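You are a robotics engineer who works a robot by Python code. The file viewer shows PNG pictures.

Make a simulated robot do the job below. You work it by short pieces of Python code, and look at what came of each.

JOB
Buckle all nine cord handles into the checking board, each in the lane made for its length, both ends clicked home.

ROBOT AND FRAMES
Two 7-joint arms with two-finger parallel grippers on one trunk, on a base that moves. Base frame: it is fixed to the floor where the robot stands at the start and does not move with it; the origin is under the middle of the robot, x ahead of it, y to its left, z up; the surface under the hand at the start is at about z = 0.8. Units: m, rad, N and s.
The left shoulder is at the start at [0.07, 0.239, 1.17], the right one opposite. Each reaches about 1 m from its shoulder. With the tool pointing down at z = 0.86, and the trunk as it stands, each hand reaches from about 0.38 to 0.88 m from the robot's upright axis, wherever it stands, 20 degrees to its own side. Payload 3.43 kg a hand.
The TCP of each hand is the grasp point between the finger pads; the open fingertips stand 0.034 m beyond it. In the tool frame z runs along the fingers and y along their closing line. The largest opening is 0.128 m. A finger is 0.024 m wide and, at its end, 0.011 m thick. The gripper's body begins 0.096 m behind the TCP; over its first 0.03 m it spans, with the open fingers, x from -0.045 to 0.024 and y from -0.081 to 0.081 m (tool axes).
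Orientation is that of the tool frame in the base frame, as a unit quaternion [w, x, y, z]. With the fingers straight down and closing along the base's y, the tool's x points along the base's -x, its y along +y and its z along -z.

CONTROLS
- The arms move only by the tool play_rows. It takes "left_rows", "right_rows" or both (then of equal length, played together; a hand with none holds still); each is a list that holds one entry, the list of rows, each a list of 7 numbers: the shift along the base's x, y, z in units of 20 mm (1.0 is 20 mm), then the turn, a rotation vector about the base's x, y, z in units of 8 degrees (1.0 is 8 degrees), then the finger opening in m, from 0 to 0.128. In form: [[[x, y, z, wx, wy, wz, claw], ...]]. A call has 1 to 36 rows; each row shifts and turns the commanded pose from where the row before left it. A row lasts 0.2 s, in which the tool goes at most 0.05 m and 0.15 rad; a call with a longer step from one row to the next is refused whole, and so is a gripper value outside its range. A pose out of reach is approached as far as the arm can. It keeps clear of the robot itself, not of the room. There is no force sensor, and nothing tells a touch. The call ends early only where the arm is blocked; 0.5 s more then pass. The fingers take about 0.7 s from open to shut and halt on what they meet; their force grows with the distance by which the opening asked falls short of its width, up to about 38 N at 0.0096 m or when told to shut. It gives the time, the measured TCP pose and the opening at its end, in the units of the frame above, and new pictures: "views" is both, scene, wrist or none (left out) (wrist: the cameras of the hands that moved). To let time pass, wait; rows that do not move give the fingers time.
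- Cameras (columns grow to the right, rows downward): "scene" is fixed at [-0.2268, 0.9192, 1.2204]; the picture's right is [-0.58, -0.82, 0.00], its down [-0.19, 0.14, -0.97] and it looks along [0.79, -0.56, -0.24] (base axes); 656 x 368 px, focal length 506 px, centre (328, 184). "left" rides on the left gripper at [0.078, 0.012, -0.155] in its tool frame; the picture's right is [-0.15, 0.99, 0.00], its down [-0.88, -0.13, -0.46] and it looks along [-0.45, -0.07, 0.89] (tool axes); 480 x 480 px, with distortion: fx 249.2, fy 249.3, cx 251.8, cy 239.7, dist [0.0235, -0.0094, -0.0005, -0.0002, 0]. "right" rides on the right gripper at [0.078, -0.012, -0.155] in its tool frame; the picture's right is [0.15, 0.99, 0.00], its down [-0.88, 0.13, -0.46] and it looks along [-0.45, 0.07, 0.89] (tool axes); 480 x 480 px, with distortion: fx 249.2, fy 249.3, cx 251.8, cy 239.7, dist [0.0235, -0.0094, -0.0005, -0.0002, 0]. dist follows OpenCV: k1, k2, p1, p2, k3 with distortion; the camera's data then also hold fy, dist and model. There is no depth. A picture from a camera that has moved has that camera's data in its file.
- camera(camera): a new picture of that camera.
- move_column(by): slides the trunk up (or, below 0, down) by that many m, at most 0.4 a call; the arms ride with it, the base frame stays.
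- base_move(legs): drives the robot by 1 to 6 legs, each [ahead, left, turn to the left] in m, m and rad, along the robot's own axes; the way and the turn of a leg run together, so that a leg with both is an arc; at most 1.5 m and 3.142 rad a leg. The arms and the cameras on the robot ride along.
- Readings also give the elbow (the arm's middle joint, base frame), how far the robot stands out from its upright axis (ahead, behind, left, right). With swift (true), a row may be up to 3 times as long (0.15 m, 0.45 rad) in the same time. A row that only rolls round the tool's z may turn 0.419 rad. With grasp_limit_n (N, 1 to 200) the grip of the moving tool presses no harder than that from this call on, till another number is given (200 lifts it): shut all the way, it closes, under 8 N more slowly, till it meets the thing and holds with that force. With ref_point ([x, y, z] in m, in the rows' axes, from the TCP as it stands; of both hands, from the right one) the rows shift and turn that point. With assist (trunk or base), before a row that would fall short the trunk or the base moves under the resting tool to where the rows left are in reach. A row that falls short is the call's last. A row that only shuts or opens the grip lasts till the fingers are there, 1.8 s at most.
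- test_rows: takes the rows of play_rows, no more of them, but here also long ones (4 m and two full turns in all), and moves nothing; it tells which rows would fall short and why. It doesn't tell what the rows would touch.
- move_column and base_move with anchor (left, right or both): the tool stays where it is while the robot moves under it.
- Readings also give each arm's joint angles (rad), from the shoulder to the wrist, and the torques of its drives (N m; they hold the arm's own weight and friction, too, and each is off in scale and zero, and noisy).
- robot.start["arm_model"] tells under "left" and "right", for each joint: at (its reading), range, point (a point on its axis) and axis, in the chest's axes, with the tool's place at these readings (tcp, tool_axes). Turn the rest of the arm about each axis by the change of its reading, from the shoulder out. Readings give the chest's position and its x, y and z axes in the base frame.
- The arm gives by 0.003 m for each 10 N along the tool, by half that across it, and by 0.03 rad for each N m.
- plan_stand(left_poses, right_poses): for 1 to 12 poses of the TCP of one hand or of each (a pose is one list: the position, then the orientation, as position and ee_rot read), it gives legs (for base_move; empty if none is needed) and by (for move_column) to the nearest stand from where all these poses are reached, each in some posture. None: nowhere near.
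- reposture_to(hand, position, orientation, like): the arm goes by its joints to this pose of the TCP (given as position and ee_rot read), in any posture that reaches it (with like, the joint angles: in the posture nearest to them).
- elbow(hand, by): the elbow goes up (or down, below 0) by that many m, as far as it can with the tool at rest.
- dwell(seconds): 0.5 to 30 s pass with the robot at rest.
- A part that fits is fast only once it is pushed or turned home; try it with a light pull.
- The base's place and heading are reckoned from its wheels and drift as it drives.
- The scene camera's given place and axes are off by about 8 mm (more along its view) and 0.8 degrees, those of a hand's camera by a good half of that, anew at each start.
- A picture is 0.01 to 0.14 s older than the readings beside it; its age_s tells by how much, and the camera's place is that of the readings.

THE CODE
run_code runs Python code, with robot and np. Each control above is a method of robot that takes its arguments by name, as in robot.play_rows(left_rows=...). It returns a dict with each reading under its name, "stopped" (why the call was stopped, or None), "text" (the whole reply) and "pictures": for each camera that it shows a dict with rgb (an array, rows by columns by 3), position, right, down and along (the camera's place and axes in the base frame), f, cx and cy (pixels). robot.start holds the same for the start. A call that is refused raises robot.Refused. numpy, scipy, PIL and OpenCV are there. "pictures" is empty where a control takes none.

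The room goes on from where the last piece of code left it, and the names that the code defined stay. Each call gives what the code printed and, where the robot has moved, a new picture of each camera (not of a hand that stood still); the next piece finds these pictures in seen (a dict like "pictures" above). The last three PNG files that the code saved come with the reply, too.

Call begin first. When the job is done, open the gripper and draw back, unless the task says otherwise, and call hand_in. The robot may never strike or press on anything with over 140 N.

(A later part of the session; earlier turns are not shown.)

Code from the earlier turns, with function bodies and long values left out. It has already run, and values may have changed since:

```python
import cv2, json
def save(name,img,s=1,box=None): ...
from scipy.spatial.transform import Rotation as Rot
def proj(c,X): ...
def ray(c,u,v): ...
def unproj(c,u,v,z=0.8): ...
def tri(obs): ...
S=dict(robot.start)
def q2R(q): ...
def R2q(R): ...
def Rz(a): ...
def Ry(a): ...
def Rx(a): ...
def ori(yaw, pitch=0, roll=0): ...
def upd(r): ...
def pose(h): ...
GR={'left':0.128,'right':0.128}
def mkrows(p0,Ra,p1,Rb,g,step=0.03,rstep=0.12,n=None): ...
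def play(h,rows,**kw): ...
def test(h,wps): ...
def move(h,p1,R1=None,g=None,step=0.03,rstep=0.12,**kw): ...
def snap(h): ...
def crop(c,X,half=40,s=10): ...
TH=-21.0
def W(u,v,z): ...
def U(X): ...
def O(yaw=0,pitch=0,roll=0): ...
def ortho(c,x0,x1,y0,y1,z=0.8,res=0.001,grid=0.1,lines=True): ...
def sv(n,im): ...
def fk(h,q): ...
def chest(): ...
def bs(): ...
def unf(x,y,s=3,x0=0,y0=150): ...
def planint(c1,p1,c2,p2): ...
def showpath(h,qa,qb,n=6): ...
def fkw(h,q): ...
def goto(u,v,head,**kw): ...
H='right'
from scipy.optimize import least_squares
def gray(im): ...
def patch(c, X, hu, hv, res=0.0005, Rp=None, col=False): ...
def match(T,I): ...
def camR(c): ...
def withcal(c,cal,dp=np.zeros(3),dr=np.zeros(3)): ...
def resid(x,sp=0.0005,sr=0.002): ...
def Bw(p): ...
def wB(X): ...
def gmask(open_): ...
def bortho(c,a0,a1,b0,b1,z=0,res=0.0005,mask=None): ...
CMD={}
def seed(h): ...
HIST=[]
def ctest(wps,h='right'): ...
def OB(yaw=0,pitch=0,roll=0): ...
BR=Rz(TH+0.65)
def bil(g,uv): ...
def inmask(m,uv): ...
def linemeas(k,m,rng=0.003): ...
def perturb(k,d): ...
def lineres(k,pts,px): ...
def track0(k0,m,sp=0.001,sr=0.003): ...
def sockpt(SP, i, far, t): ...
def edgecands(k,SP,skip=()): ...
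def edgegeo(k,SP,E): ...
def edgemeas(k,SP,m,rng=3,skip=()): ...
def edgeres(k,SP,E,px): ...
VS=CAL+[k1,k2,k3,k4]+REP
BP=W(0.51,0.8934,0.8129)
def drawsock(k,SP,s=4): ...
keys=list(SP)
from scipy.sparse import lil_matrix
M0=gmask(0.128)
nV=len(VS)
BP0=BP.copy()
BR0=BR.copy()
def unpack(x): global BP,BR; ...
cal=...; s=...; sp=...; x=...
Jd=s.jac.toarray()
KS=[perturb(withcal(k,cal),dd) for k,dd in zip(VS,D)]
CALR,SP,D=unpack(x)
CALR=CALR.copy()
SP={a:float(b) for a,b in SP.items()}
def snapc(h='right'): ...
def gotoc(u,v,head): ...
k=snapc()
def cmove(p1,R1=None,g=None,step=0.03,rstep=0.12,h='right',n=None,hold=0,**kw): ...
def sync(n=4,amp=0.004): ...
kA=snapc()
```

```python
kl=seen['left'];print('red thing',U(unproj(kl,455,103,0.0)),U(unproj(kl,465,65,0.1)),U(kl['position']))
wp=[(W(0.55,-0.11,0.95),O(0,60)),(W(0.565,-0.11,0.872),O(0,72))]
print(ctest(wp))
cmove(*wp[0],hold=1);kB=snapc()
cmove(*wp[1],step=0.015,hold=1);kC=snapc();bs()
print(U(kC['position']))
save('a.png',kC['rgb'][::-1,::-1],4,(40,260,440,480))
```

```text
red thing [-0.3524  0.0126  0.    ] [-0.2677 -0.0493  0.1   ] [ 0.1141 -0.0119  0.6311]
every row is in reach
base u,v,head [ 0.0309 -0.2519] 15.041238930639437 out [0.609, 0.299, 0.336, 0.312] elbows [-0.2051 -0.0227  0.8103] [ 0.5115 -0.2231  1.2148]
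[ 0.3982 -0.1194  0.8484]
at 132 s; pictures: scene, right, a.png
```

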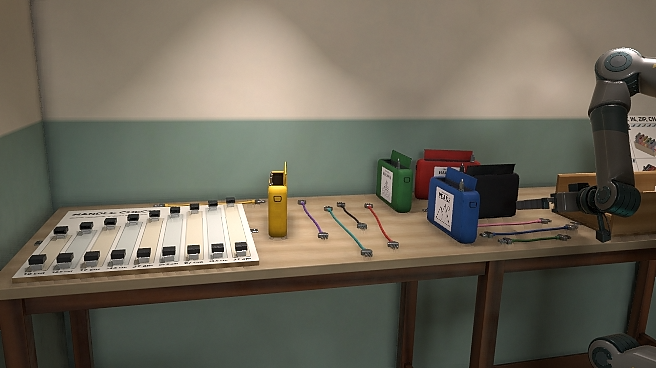

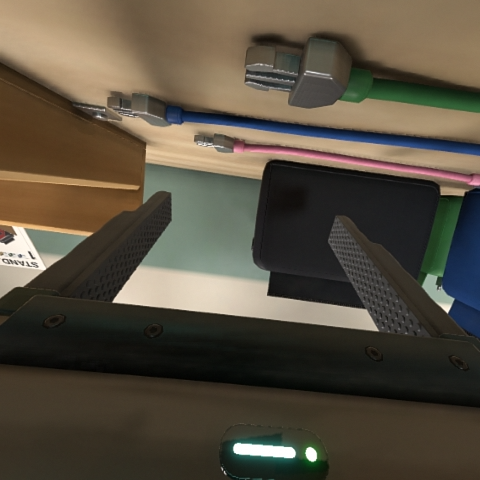

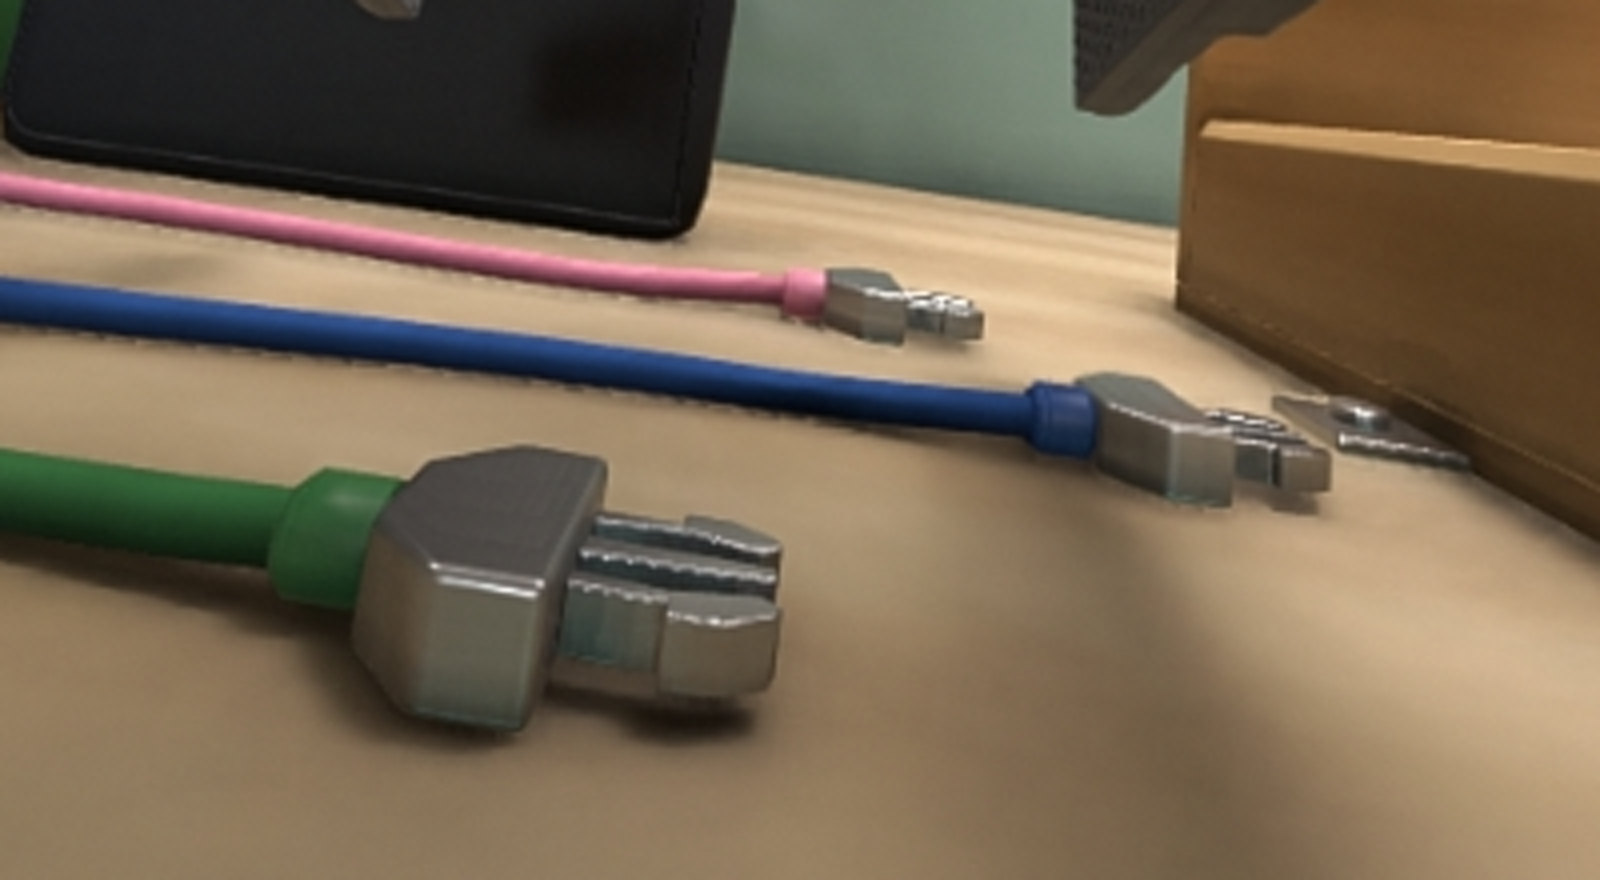

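```python
cmove(W(0.55,-0.11,0.92),O(0,50),step=0.02)
cmove(W(0.52,-0.10,0.90),O(0,0),hold=1);kD=snapc()
print(ctest([(W(0.49,-0.09,0.90),O(90))]))
cmove(W(0.49,-0.09,0.90),O(90),g=0.05,hold=3);kE=snapc();print(S['right_joint angles'])
X=W(0.488,-0.108,0.808)
sv('a',np.hstack([crop(k,X,30,10) for k in (kD,kE)]+[crop(kB,X,50,6)]))
sv('b',crop(kC,X+[0,0,0],70,10))
```

```text
every row is in reach
[1.751, 0.194, -1.859, 1.916, -1.485, 1.276, -2.765]
at 139 s; pictures: scene, right, a.png, b.png
```

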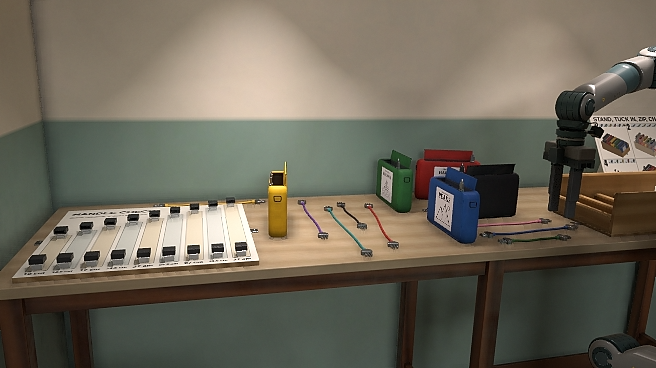

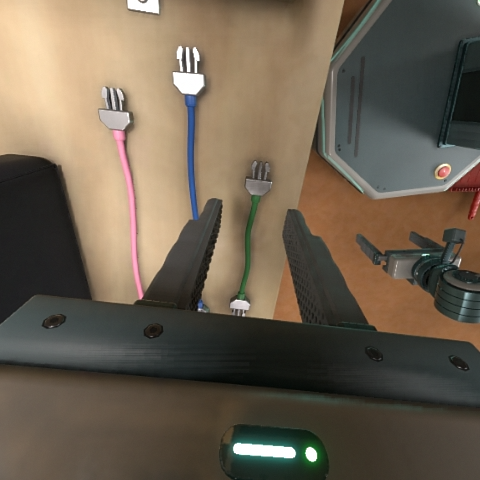

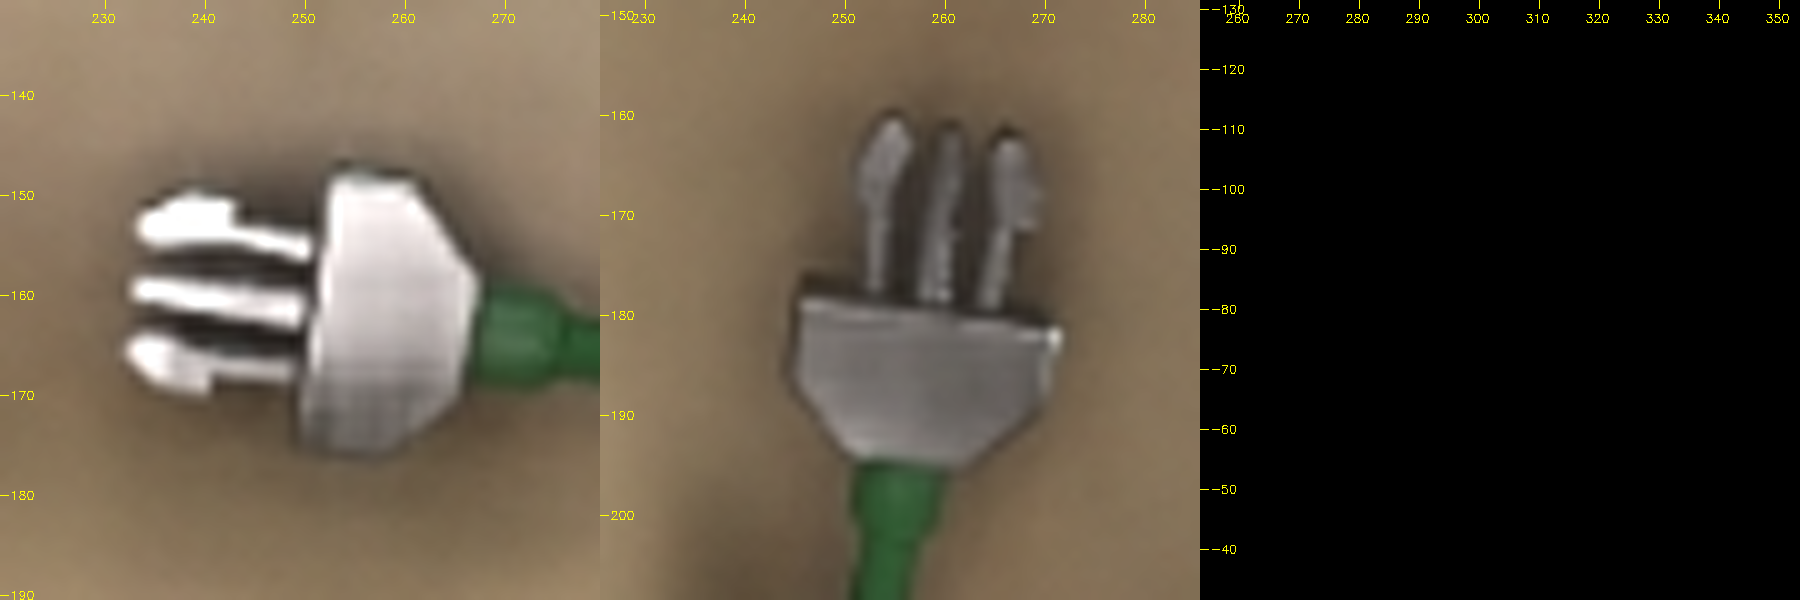

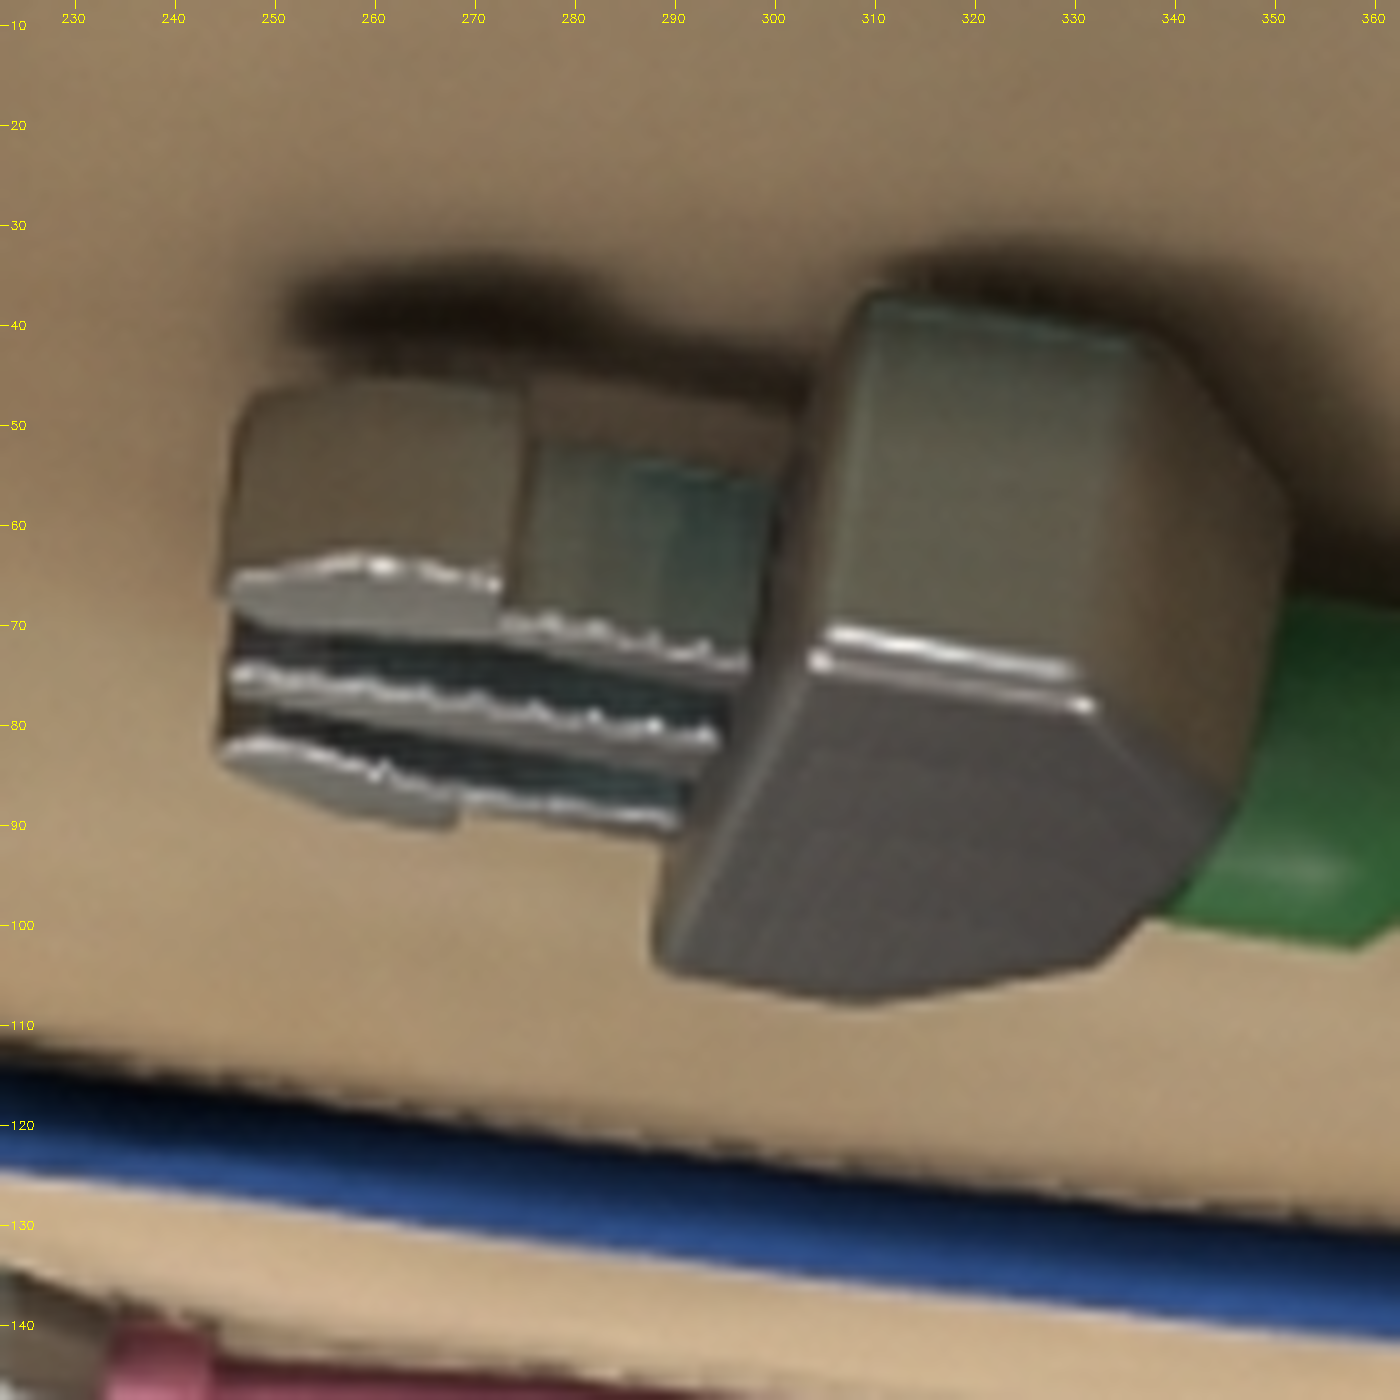

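```python
def pm(d):
    hw,h,s,bl,rw,pl,ph,bw,bx,tw=d
    return dict(nft=(0,-hw,h),nfb=(0,-hw,-h),nrt=(-s,-hw,h),nrb=(-s,-hw,-h),fft=(0,hw,h),frt=(-s,hw,h),rn=(-bl,-rw,h),rf=(-bl,rw,h),
      bnt=(bx,-bw,ph),bnb=(bx,-bw,-ph),bft=(bx,bw,ph),tn=(pl,-tw,ph),tnb=(pl,-tw,-ph),tm=(pl,0,ph),tf=(pl,tw,ph))
ob=[(0,dict(nft=(304,72.5),nfb=(308.5,36.3),nrt=(331.5,77),nrb=(337.5,40.5),fft=(288,104.5),frt=(308.5,108.3),rn=(346,89),rf=(333,104),bnt=(272.5,66),bnb=(275.5,46),tn=(245,66.5),tnb=(247,47.5),tf=(244,83),tm=(245,75.5),bft=(268,90.5))),
(1,dict(nft=(252.7,147.7),fft=(249.2,175),nrt=(261.2,148.7),frt=(258,176.3),rn=(267.3,158),rf=(265.7,170),tn=(233,152.5),tm=(232.7,159.3),tf=(232,165.3),bnt=(243,150.3),bft=(240.5,170))),
(2,dict(nft=(271.3,181.3),fft=(245.5,178.3),nrt=(270,189),frt=(244.5,186.3),rn=(261.5,195),rf=(250.5,194),tf=(255,160),tm=(260.7,161),tn=(266.7,162)))]
ks=[kC,kD,kE]
def f(x):
    R=Rz(TH+x[3])@Ry(-x[4])@Rx(x[5]);m=pm(x[6:16]/1000);r=[];D=x[16:].reshape(3,6)
    for i,o in ob:
        k=perturb(ks[i],D[i]/1000)
        for n,px in o.items(): r+=list((proj(k,W(*x[:3]/1000)+R@np.array(m[n]))-px)/0.4)
    return np.r_[r,(D/[.5,.5,.5,1.5,1.5,1.5]).ravel()]
s=least_squares(f,np.r_[488,-108,806,-90,0,0,12.9,5.4,8,16,6,18,2.7,9.8,9,6,np.zeros(18)])
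print(np.round(s.x[:16],2),np.round(s.x[16:],1),np.sqrt(np.mean(s.fun**2)))
for px in((472,218),(452,190),(479,168)):print([U(unproj(kE,*px,z))[:2] for z in(0,0.1,0.2)])
print('base rim',U(unproj(kE,451,189,0.25)),U(unproj(kE,375,197,0.25)),U(unproj(kE,320,150,0.25)))
save('a.png',kE['rgb'],5,(310,0,480,240))
```

```text
[ 487.37 -107.29  807.38  -89.22    0.19   -0.21   12.45    4.52    8.03   14.99    5.86   17.01    2.54    8.83    8.65    5.71] [-0.6 -0.2  0.2 -0.2  0.4  0.9 -0.7 -0.2 -0.3 -0.1  0.5 -0.3  1.2  0.4  0.1  0.3 -0.9 -0.1] 0.8800435470049931
[array([-0.5437,  0.1242]), array([-0.4445,  0.0965]), array([-0.3452,  0.0688])]
[array([-0.3894,  0.0163]), array([-0.3049, -0.0011]), array([-0.2203, -0.0185])]
[array([-0.4504, -0.0853]), array([-0.36  , -0.0931]), array([-0.2697, -0.1009])]
base rim [-0.1731 -0.0299  0.25  ] [0.0594 0.0307 0.25  ] [ 0.2799 -0.0868  0.25  ]
at 139 s; pictures: a.png
```

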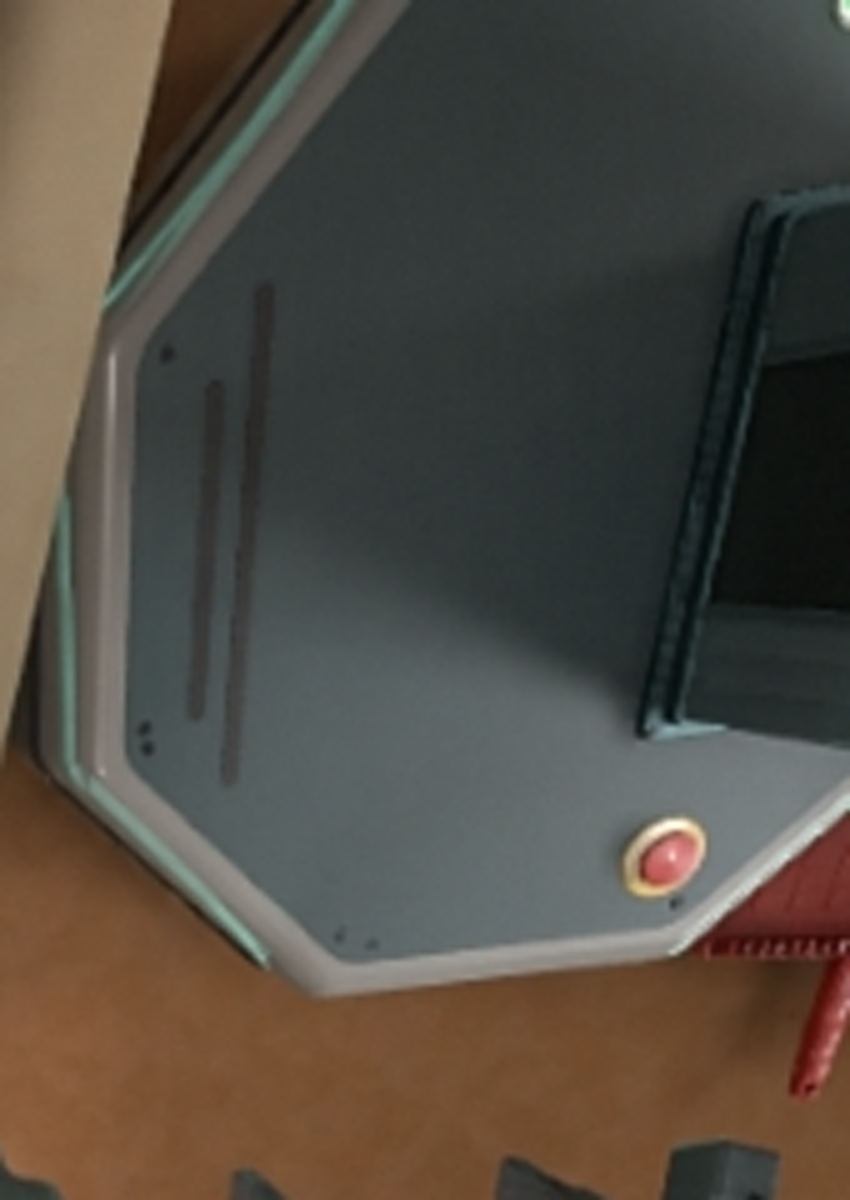

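```python
def T2w(k,p): return k['tp']+np.asarray(p)@k['tR'].T
def cropT(k,pt,half=20,s=15,marks=()):
    X=T2w(k,pt);im=crop(k,X,half,s);u,v=np.round(proj(k,X))
    for m in marks:
        q=(proj(k,T2w(k,m))-[u-half,v-half]+.5)*s-.5;cv2.drawMarker(im,(int(q[0]),int(q[1])),(255,0,0),0,12,1)
    return im
ims=[]
for k,o in((KS[11],0.128),(kE,0.05)):
    ims.append(np.hstack([cropT(k,(0,sg*o/2,0.034),25,12,[(sx*0.012,sg*o/2,0.034) for sx in(-1,1)]) for sg in(-1,1)]))
sv('a',np.vstack(ims));print(kE['open'])
pl,Rl=pose('left')
print(test('left',[(pl,Rz(75)@Rl)]))
move('left',pl,Rz(75)@Rl);kl=snap('left');move('left',pl,Rl);bs()
sv('b',ortho(kl,-1.0,0.4,-0.6,1.0,0.0,0.0015))
```

```text
0.05
every row is in reach
base u,v,head [ 0.0309 -0.2519] 15.041238930639437 out [0.57, 0.299, 0.435, 0.361] elbows [-0.2112  0.0588  0.8213] [ 0.5778 -0.4008  1.2357]
at 145 s; pictures: scene, a.png, b.png
```

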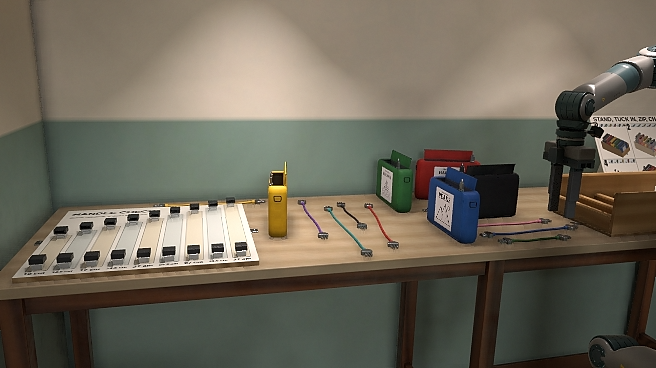

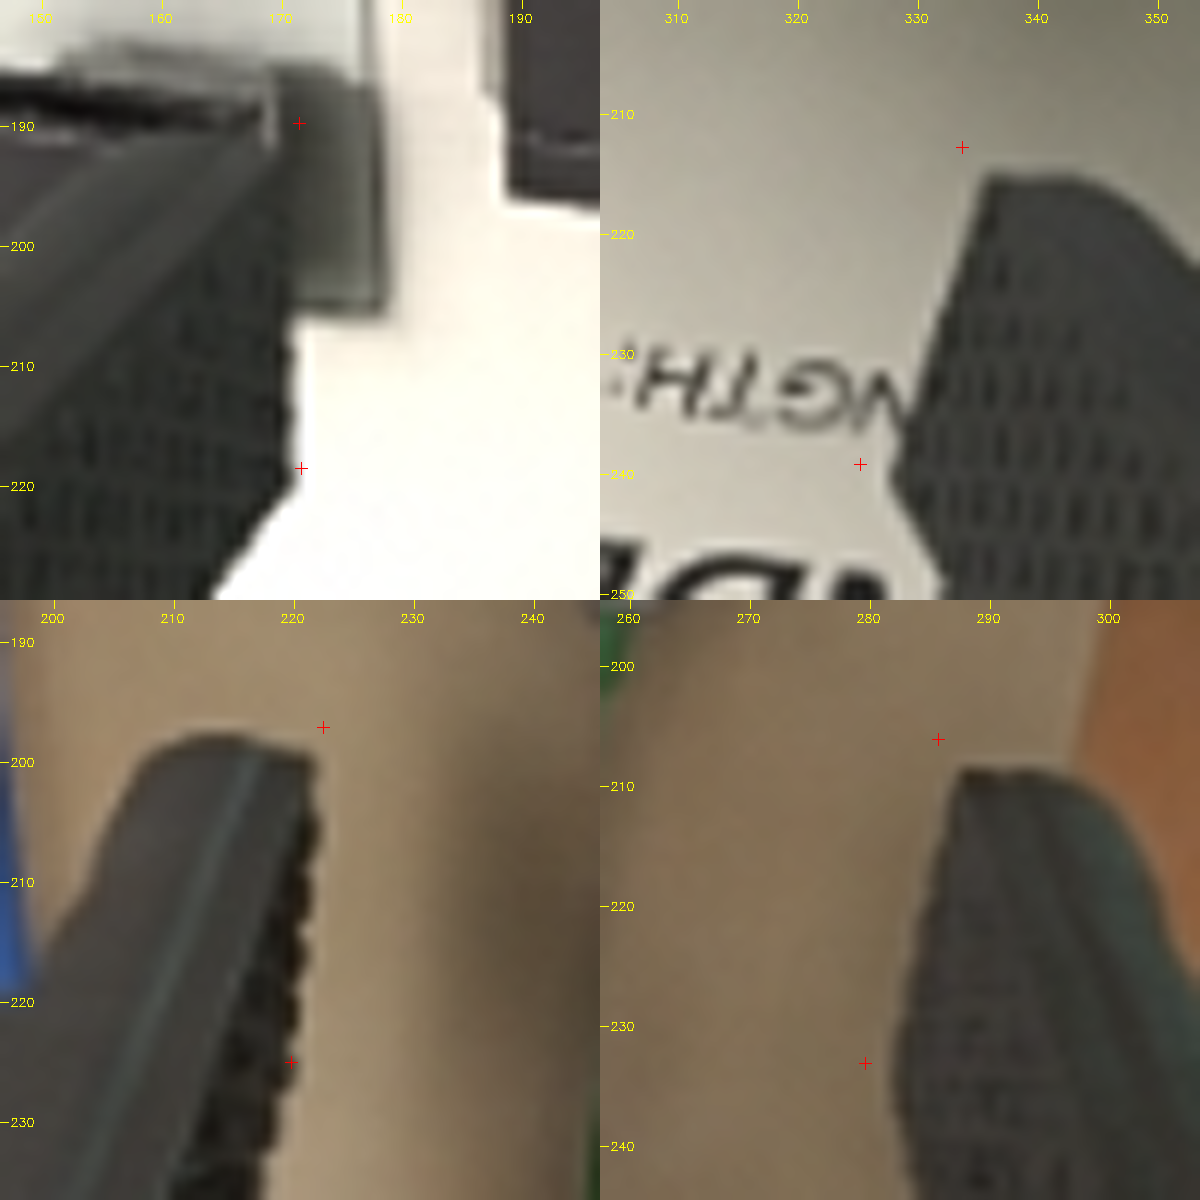

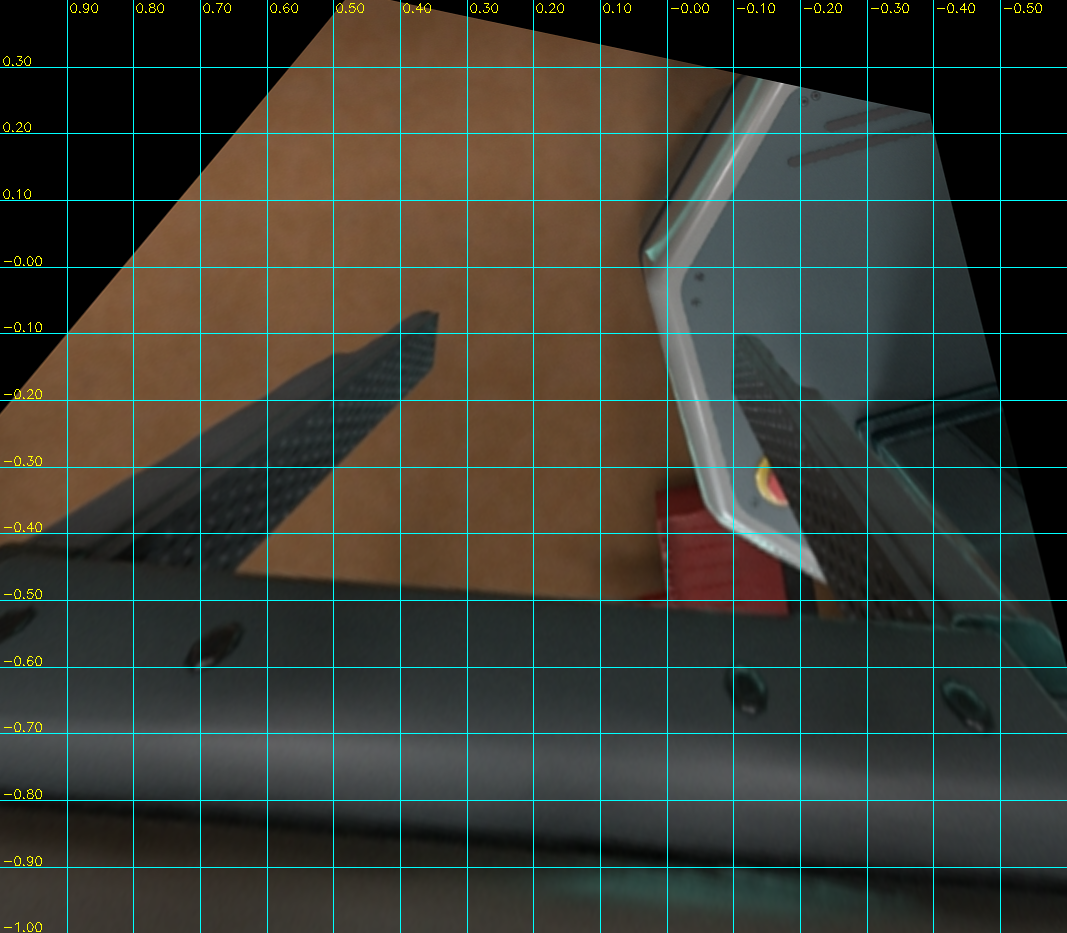

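```python
def park():
    q4=[-0.65,0.10,0,2.05,0,-1.4,1.57];p,R,pts=fkw('left',q4)
    upd(robot.reposture_to(hand='left',position=list(map(float,p)),orientation=list(map(float,R2q(R))),like=q4));bs()
park()
PH=0.0046;ZT=0.8028
HEX=np.array([(0,12.5),(0,-12.5),(-8,-12.5),(-15,-5.9),(-15,5.9),(-8,12.5)])/1000
BARB=np.array([(0,5.0),(8.65,5.2),(17,4.7),(17,6.5),(13,8.8),(8.65,8.8),(8.65,6.8),(0,6.7)])/1000
MID=np.array([(0,1.3),(17,1.0),(17,-1.0),(0,-1.3)])/1000
def plugsegs(camp):
    # camp: camera position in the plug frame; returns segments with weights
    sg=[]
    for i in range(6):
        a,b=HEX[i],HEX[(i+1)%6];n=np.array([-(b-a)[1],(b-a)[0]])
        if n@((a+b)/2-HEX.mean(0))<0:n=-n
        sg.append(([*a,PH],[*b,PH],1.0))
        if n@(camp[:2]-a)/np.linalg.norm(n)>0.02 and i in(1,5): sg.append(([*a,-PH],[*b,-PH],0.4))
    for s in(1,-1):
        for i in range(7):
            a,b=BARB[i]*[1,s],BARB[i+1]*[1,s];sg.append(([*a,0.0025],[*b,0.0025],1.5 if i in(2,5) else 0.5))
    for i in range(3):sg.append(([*MID[i],0.0025],[*MID[i+1],0.0025],1.5 if i==1 else 0.5))
    return sg
def plugsamples(camp):
    P_,N_,Wt=[],[],[]
    for a,b,w in plugsegs(camp):
        a=np.array(a);b=np.array(b);L=np.linalg.norm(b-a);n=max(1,int(L/0.001));t=(b-a)/L
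        for s in (np.arange(n)+.5)/n: P_.append(a+s*(b-a));N_.append([-t[1],t[0],0]);Wt.append(w)
    return np.array(P_),np.array(N_),np.array(Wt)
from scipy.optimize import minimize
def fitplug(k,p,R,rng=0.004,arng=10,dof='xyr'):
    camp=R.T@(k['position']-p);P_,N_,Wt=plugsamples(camp)
    g=np.sqrt(cv2.GaussianBlur(k['rgb'].astype(np.float32),(0,0),0.5)+4)
    px=np.linalg.norm(camp)/249*0.6
    def score(D):
        D=np.atleast_2d(D);c,s=np.cos(np.radians(D[:,2]))[:,None],np.sin(np.radians(D[:,2]))[:,None];o=[]
        for sg in(1,-1):
            Q=P_+sg*px*N_;X=np.stack([c*Q[:,0]-s*Q[:,1]+D[:,:1]/1000,s*Q[:,0]+c*Q[:,1]+D[:,1:2]/1000,np.tile(Q[:,2],(len(D),1))],-1)
            uv=proj(k,p+X@R.T).astype(np.float32);o.append(cv2.remap(g,uv[...,0],uv[...,1],cv2.INTER_CUBIC))
        e=np.linalg.norm(o[0]-o[1],axis=-1);return (np.sqrt(e+0.3)*Wt).sum(1)/Wt.sum()
    r=np.arange(-rng*1000,rng*1000+.01,0.6);G=np.array([(a,b,c) for a in r for b in r for c in np.arange(-arng,arng+.01,2.5)])
    sc=np.concatenate([score(G[i:i+4000]) for i in range(0,len(G),4000)]);d=G[sc.argmax()]
    for st in(0.25,0.08):
        G=d+np.array([(a,b,c*4) for a in range(-3,4) for b in range(-3,4) for c in range(-3,4)])*st;sc=score(G);d=G[sc.argmax()]
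    return p+R@[d[0]/1000,d[1]/1000,0],R@Rz(d[2]),sc.max()
def showplug(k,p,R,half=32,s=9,socks=False,ctr=None):
    X=p if ctr is None else ctr
    im=crop(k,X,half,s);im2=im.copy();u,v=np.round(proj(k,X))
    def ln(a,b,col):
        q=(proj(k,np.array([a,b]))-[u-half,v-half]+.5)*s-.5
        cv2.line(im2,tuple(np.round(q[0]*8).astype(int).tolist()),tuple(np.round(q[1]*8).astype(int).tolist()),col,1,cv2.LINE_AA,3)
    for a,b,w in plugsegs(R.T@(k['position']-p)): ln(p+R@a,p+R@b,(255,0,255))
    if socks:
        i,far=socks
        for ta,tb in [((0,y,1),(1,y,1)) for y in(-1,1)]+[((x,-1,z),(x,1,z)) for x,z in((0,0),(0,1),(1,1))]+[((0,y,0),(0,y,1)) for y in(-1,1)]:
            ln(*Bw(sockpt(SP,i,far,[ta,tb])),(0,255,255))
    return np.hstack([im,im2])
def yawof(R): return np.degrees(np.arctan2(R[1,0],R[0,0]))
GX=0.0132
def grasp_pose(p,R,toward=True,gz=0.0298,gx=GX):
    # toward: the plug points at the camera side (tool +x)
    Rt=ori(yawof(R)+(180 if toward else 0))
    return p-Rt@[gx if toward else -gx,0,gz],Rt
pp,pR=W(0.48737,-0.10729,ZT+PH),Rz(TH-89.2)
gp,gR=grasp_pose(pp,pR)
cmove(gp+[0,0,0.02],gR,g=0.045,hold=1);k=snapc()
print('tp-cmd',(k['tp']-CMD[H][0])*1000)
pp,pR,sc_=fitplug(k,pp,pR);print(U(pp),yawof(pR)-TH,sc_)
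sv('a',showplug(k,pp,pR))
```

```text
base u,v,head [ 0.0309 -0.2519] 15.041238930639437 out [0.57, 0.299, 0.327, 0.361] elbows [-0.2013 -0.0346  0.8099] [ 0.5778 -0.4008  1.2357]
tp-cmd [ 0.3231 -1.1898 -0.2713]
[ 0.4872 -0.1084  0.8074] -89.88 1.9802836052334036
at 147 s; pictures: scene, right, left, a.png
```

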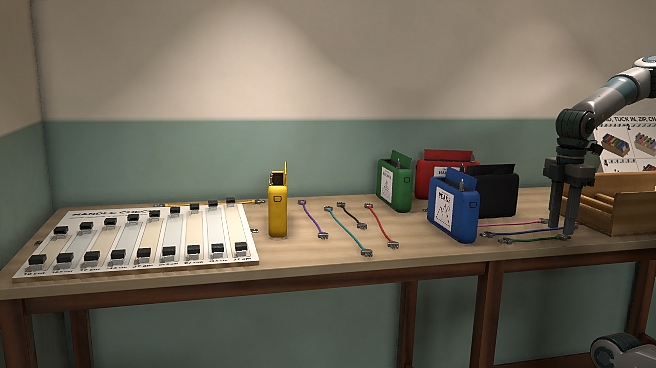

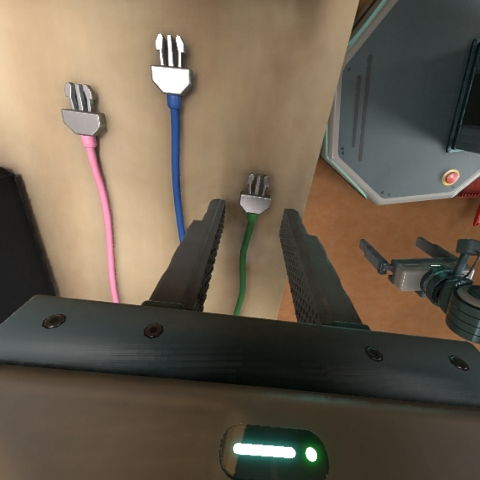

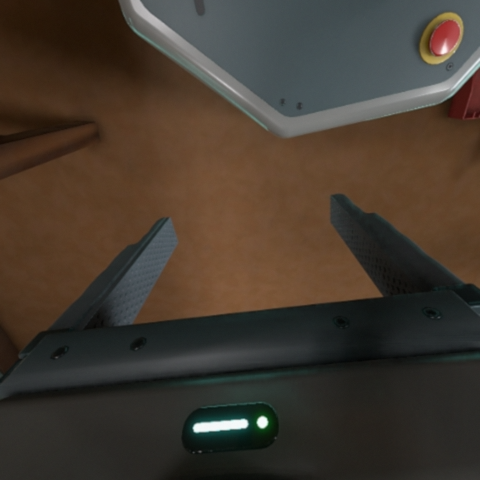

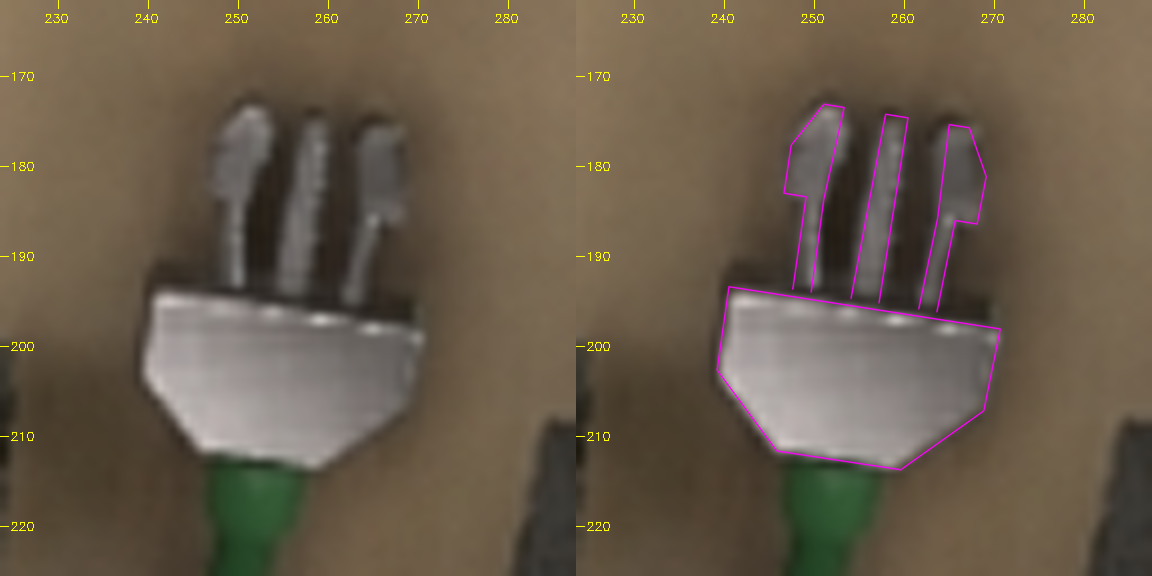

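```python
def intool(k,p,R): return k['tR'].T@(p-k['tp']),k['tR'].T@R
def grip(g,**kw):
    GR[H]=g;r=play(H,[[0,0,0,0,0,0,g]],**kw);return S[H+'_opening']
gp,gR=grasp_pose(pp,pR)
d=gp-k['tp'];tgt=CMD[H][0]+[d[0],d[1],0];tgt[2]=gp[2]+0.0003
cmove(tgt,gR,step=0.006,hold=1);k=snapc();print('tp',U(k['tp']),'read',U(pose(H)[0]))
p1,R1,s1=fitplug(k,pp,pR,0.003,5);print(intool(k,p1,R1)[0]*1000);i1=showplug(k,p1,R1)
print(grip(0.0));play(H,[[0,0,0,0,0,0,0]]*2);k=snapc();print(k['open'])
p2,R2,s2=fitplug(k,p1,R1,0.003,5);hp,hR=intool(k,p2,R2);print(hp*1000,yawof(hR))
sv('a',np.vstack([i1,showplug(k,p2,R2)]))
```

```text
tp [ 0.489  -0.0958  0.8369] read [ 0.4874 -0.0953  0.8368]
[12.1937  0.5964 29.4381]
0.0246
0.0246
[11.629   0.6302 30.5772] -0.031439125486191564
at 150 s; pictures: scene, right, a.png
```

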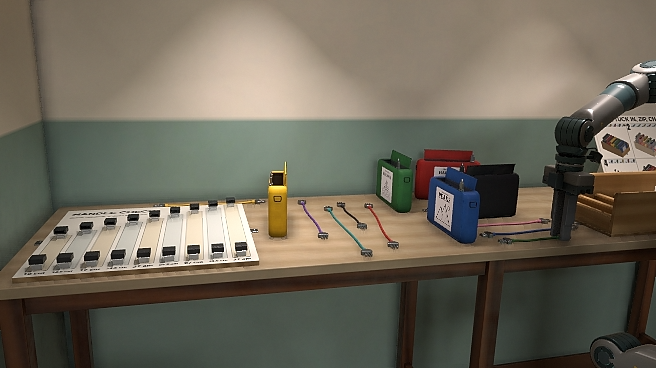

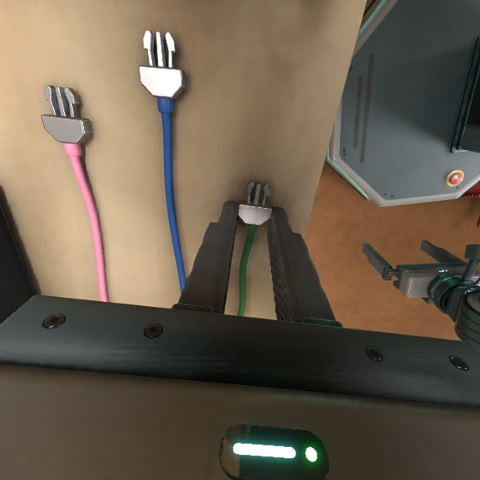

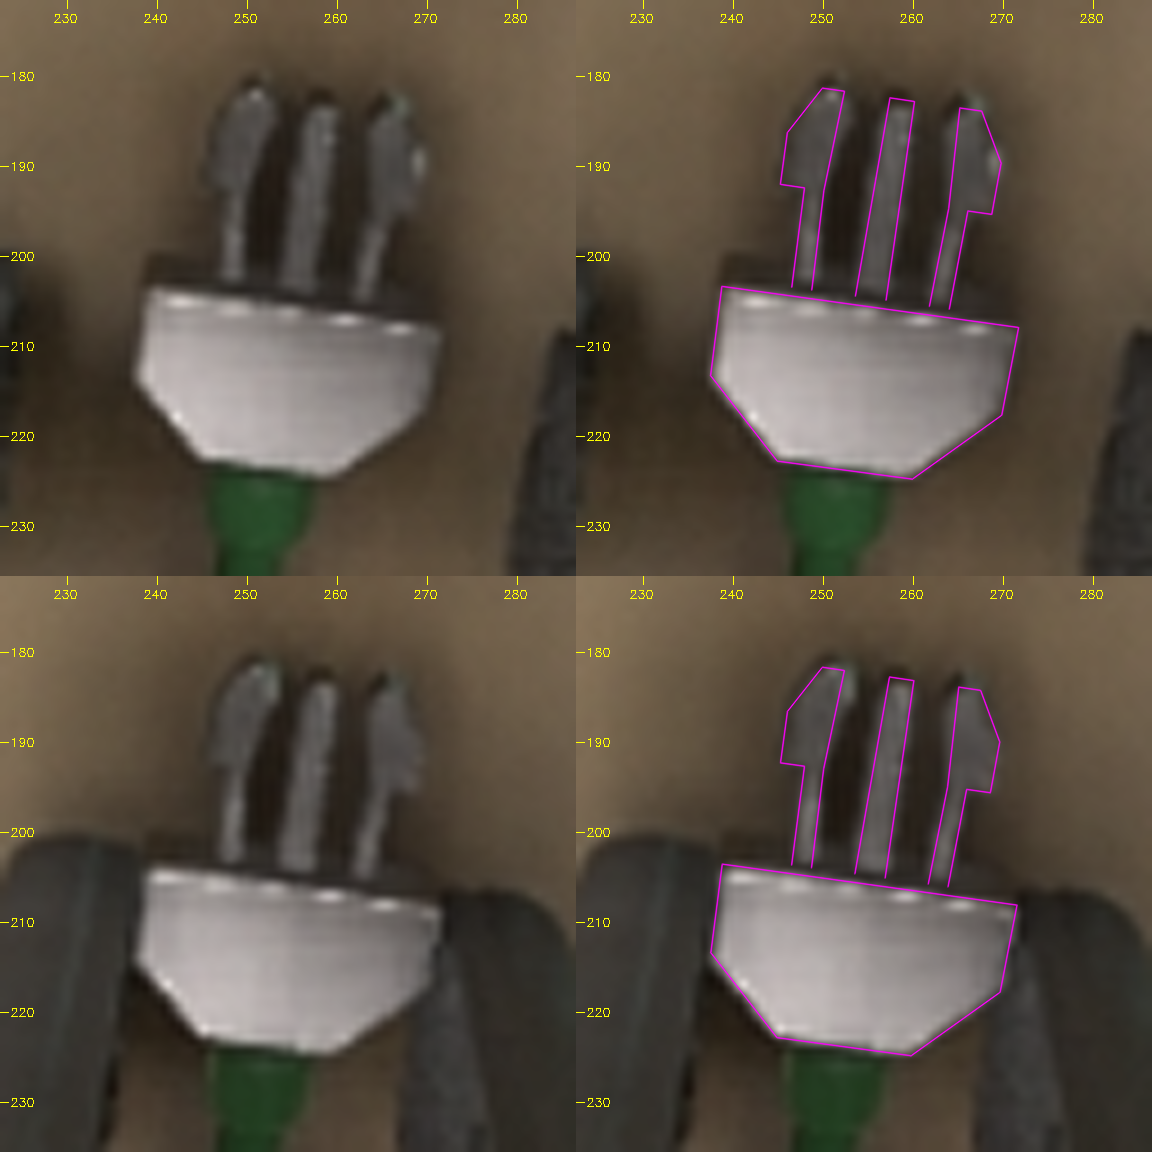

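```python
def inhand(k,hp,hR,rng=0.002,arng=5):
    p,R,s=fitplug(k,T2w(k,hp),k['tR']@hR,rng,arng);a,b=intool(k,p,R);return a,b,showplug(k,p,R)
hp=np.array([0.0119,0.0006,0.030]);hR=np.diag([1.,-1,-1])
p=CMD[H][0]
cmove(p+W(0,0.01,0.08),step=0.012,hold=1);k=snapc();s1=snap('scene')
a,b,i1=inhand(k,hp,hR);print(a*1000,yawof(b))
cmove(p+W(0,0.03,0.25),step=0.015,hold=3);k2_=snapc();s2=snap('scene')
a,b,i2=inhand(k2_,hp,hR);print(a*1000,yawof(b))
sv('a',np.vstack([i1,i2]))
save('b.png',np.hstack([s1['rgb'][60:260,470:640],s2['rgb'][60:260,470:640]]),5)
save('c.png',np.hstack([k['rgb'][120:340,150:350],k2_['rgb'][120:340,150:350]]),4)
```

```text
[12.03  0.55 30.  ] -1.8200000000000076
[11.87  0.37 30.  ] -1.320000000000009
at 155 s; pictures: scene, right, a.png, b.png, c.png
```

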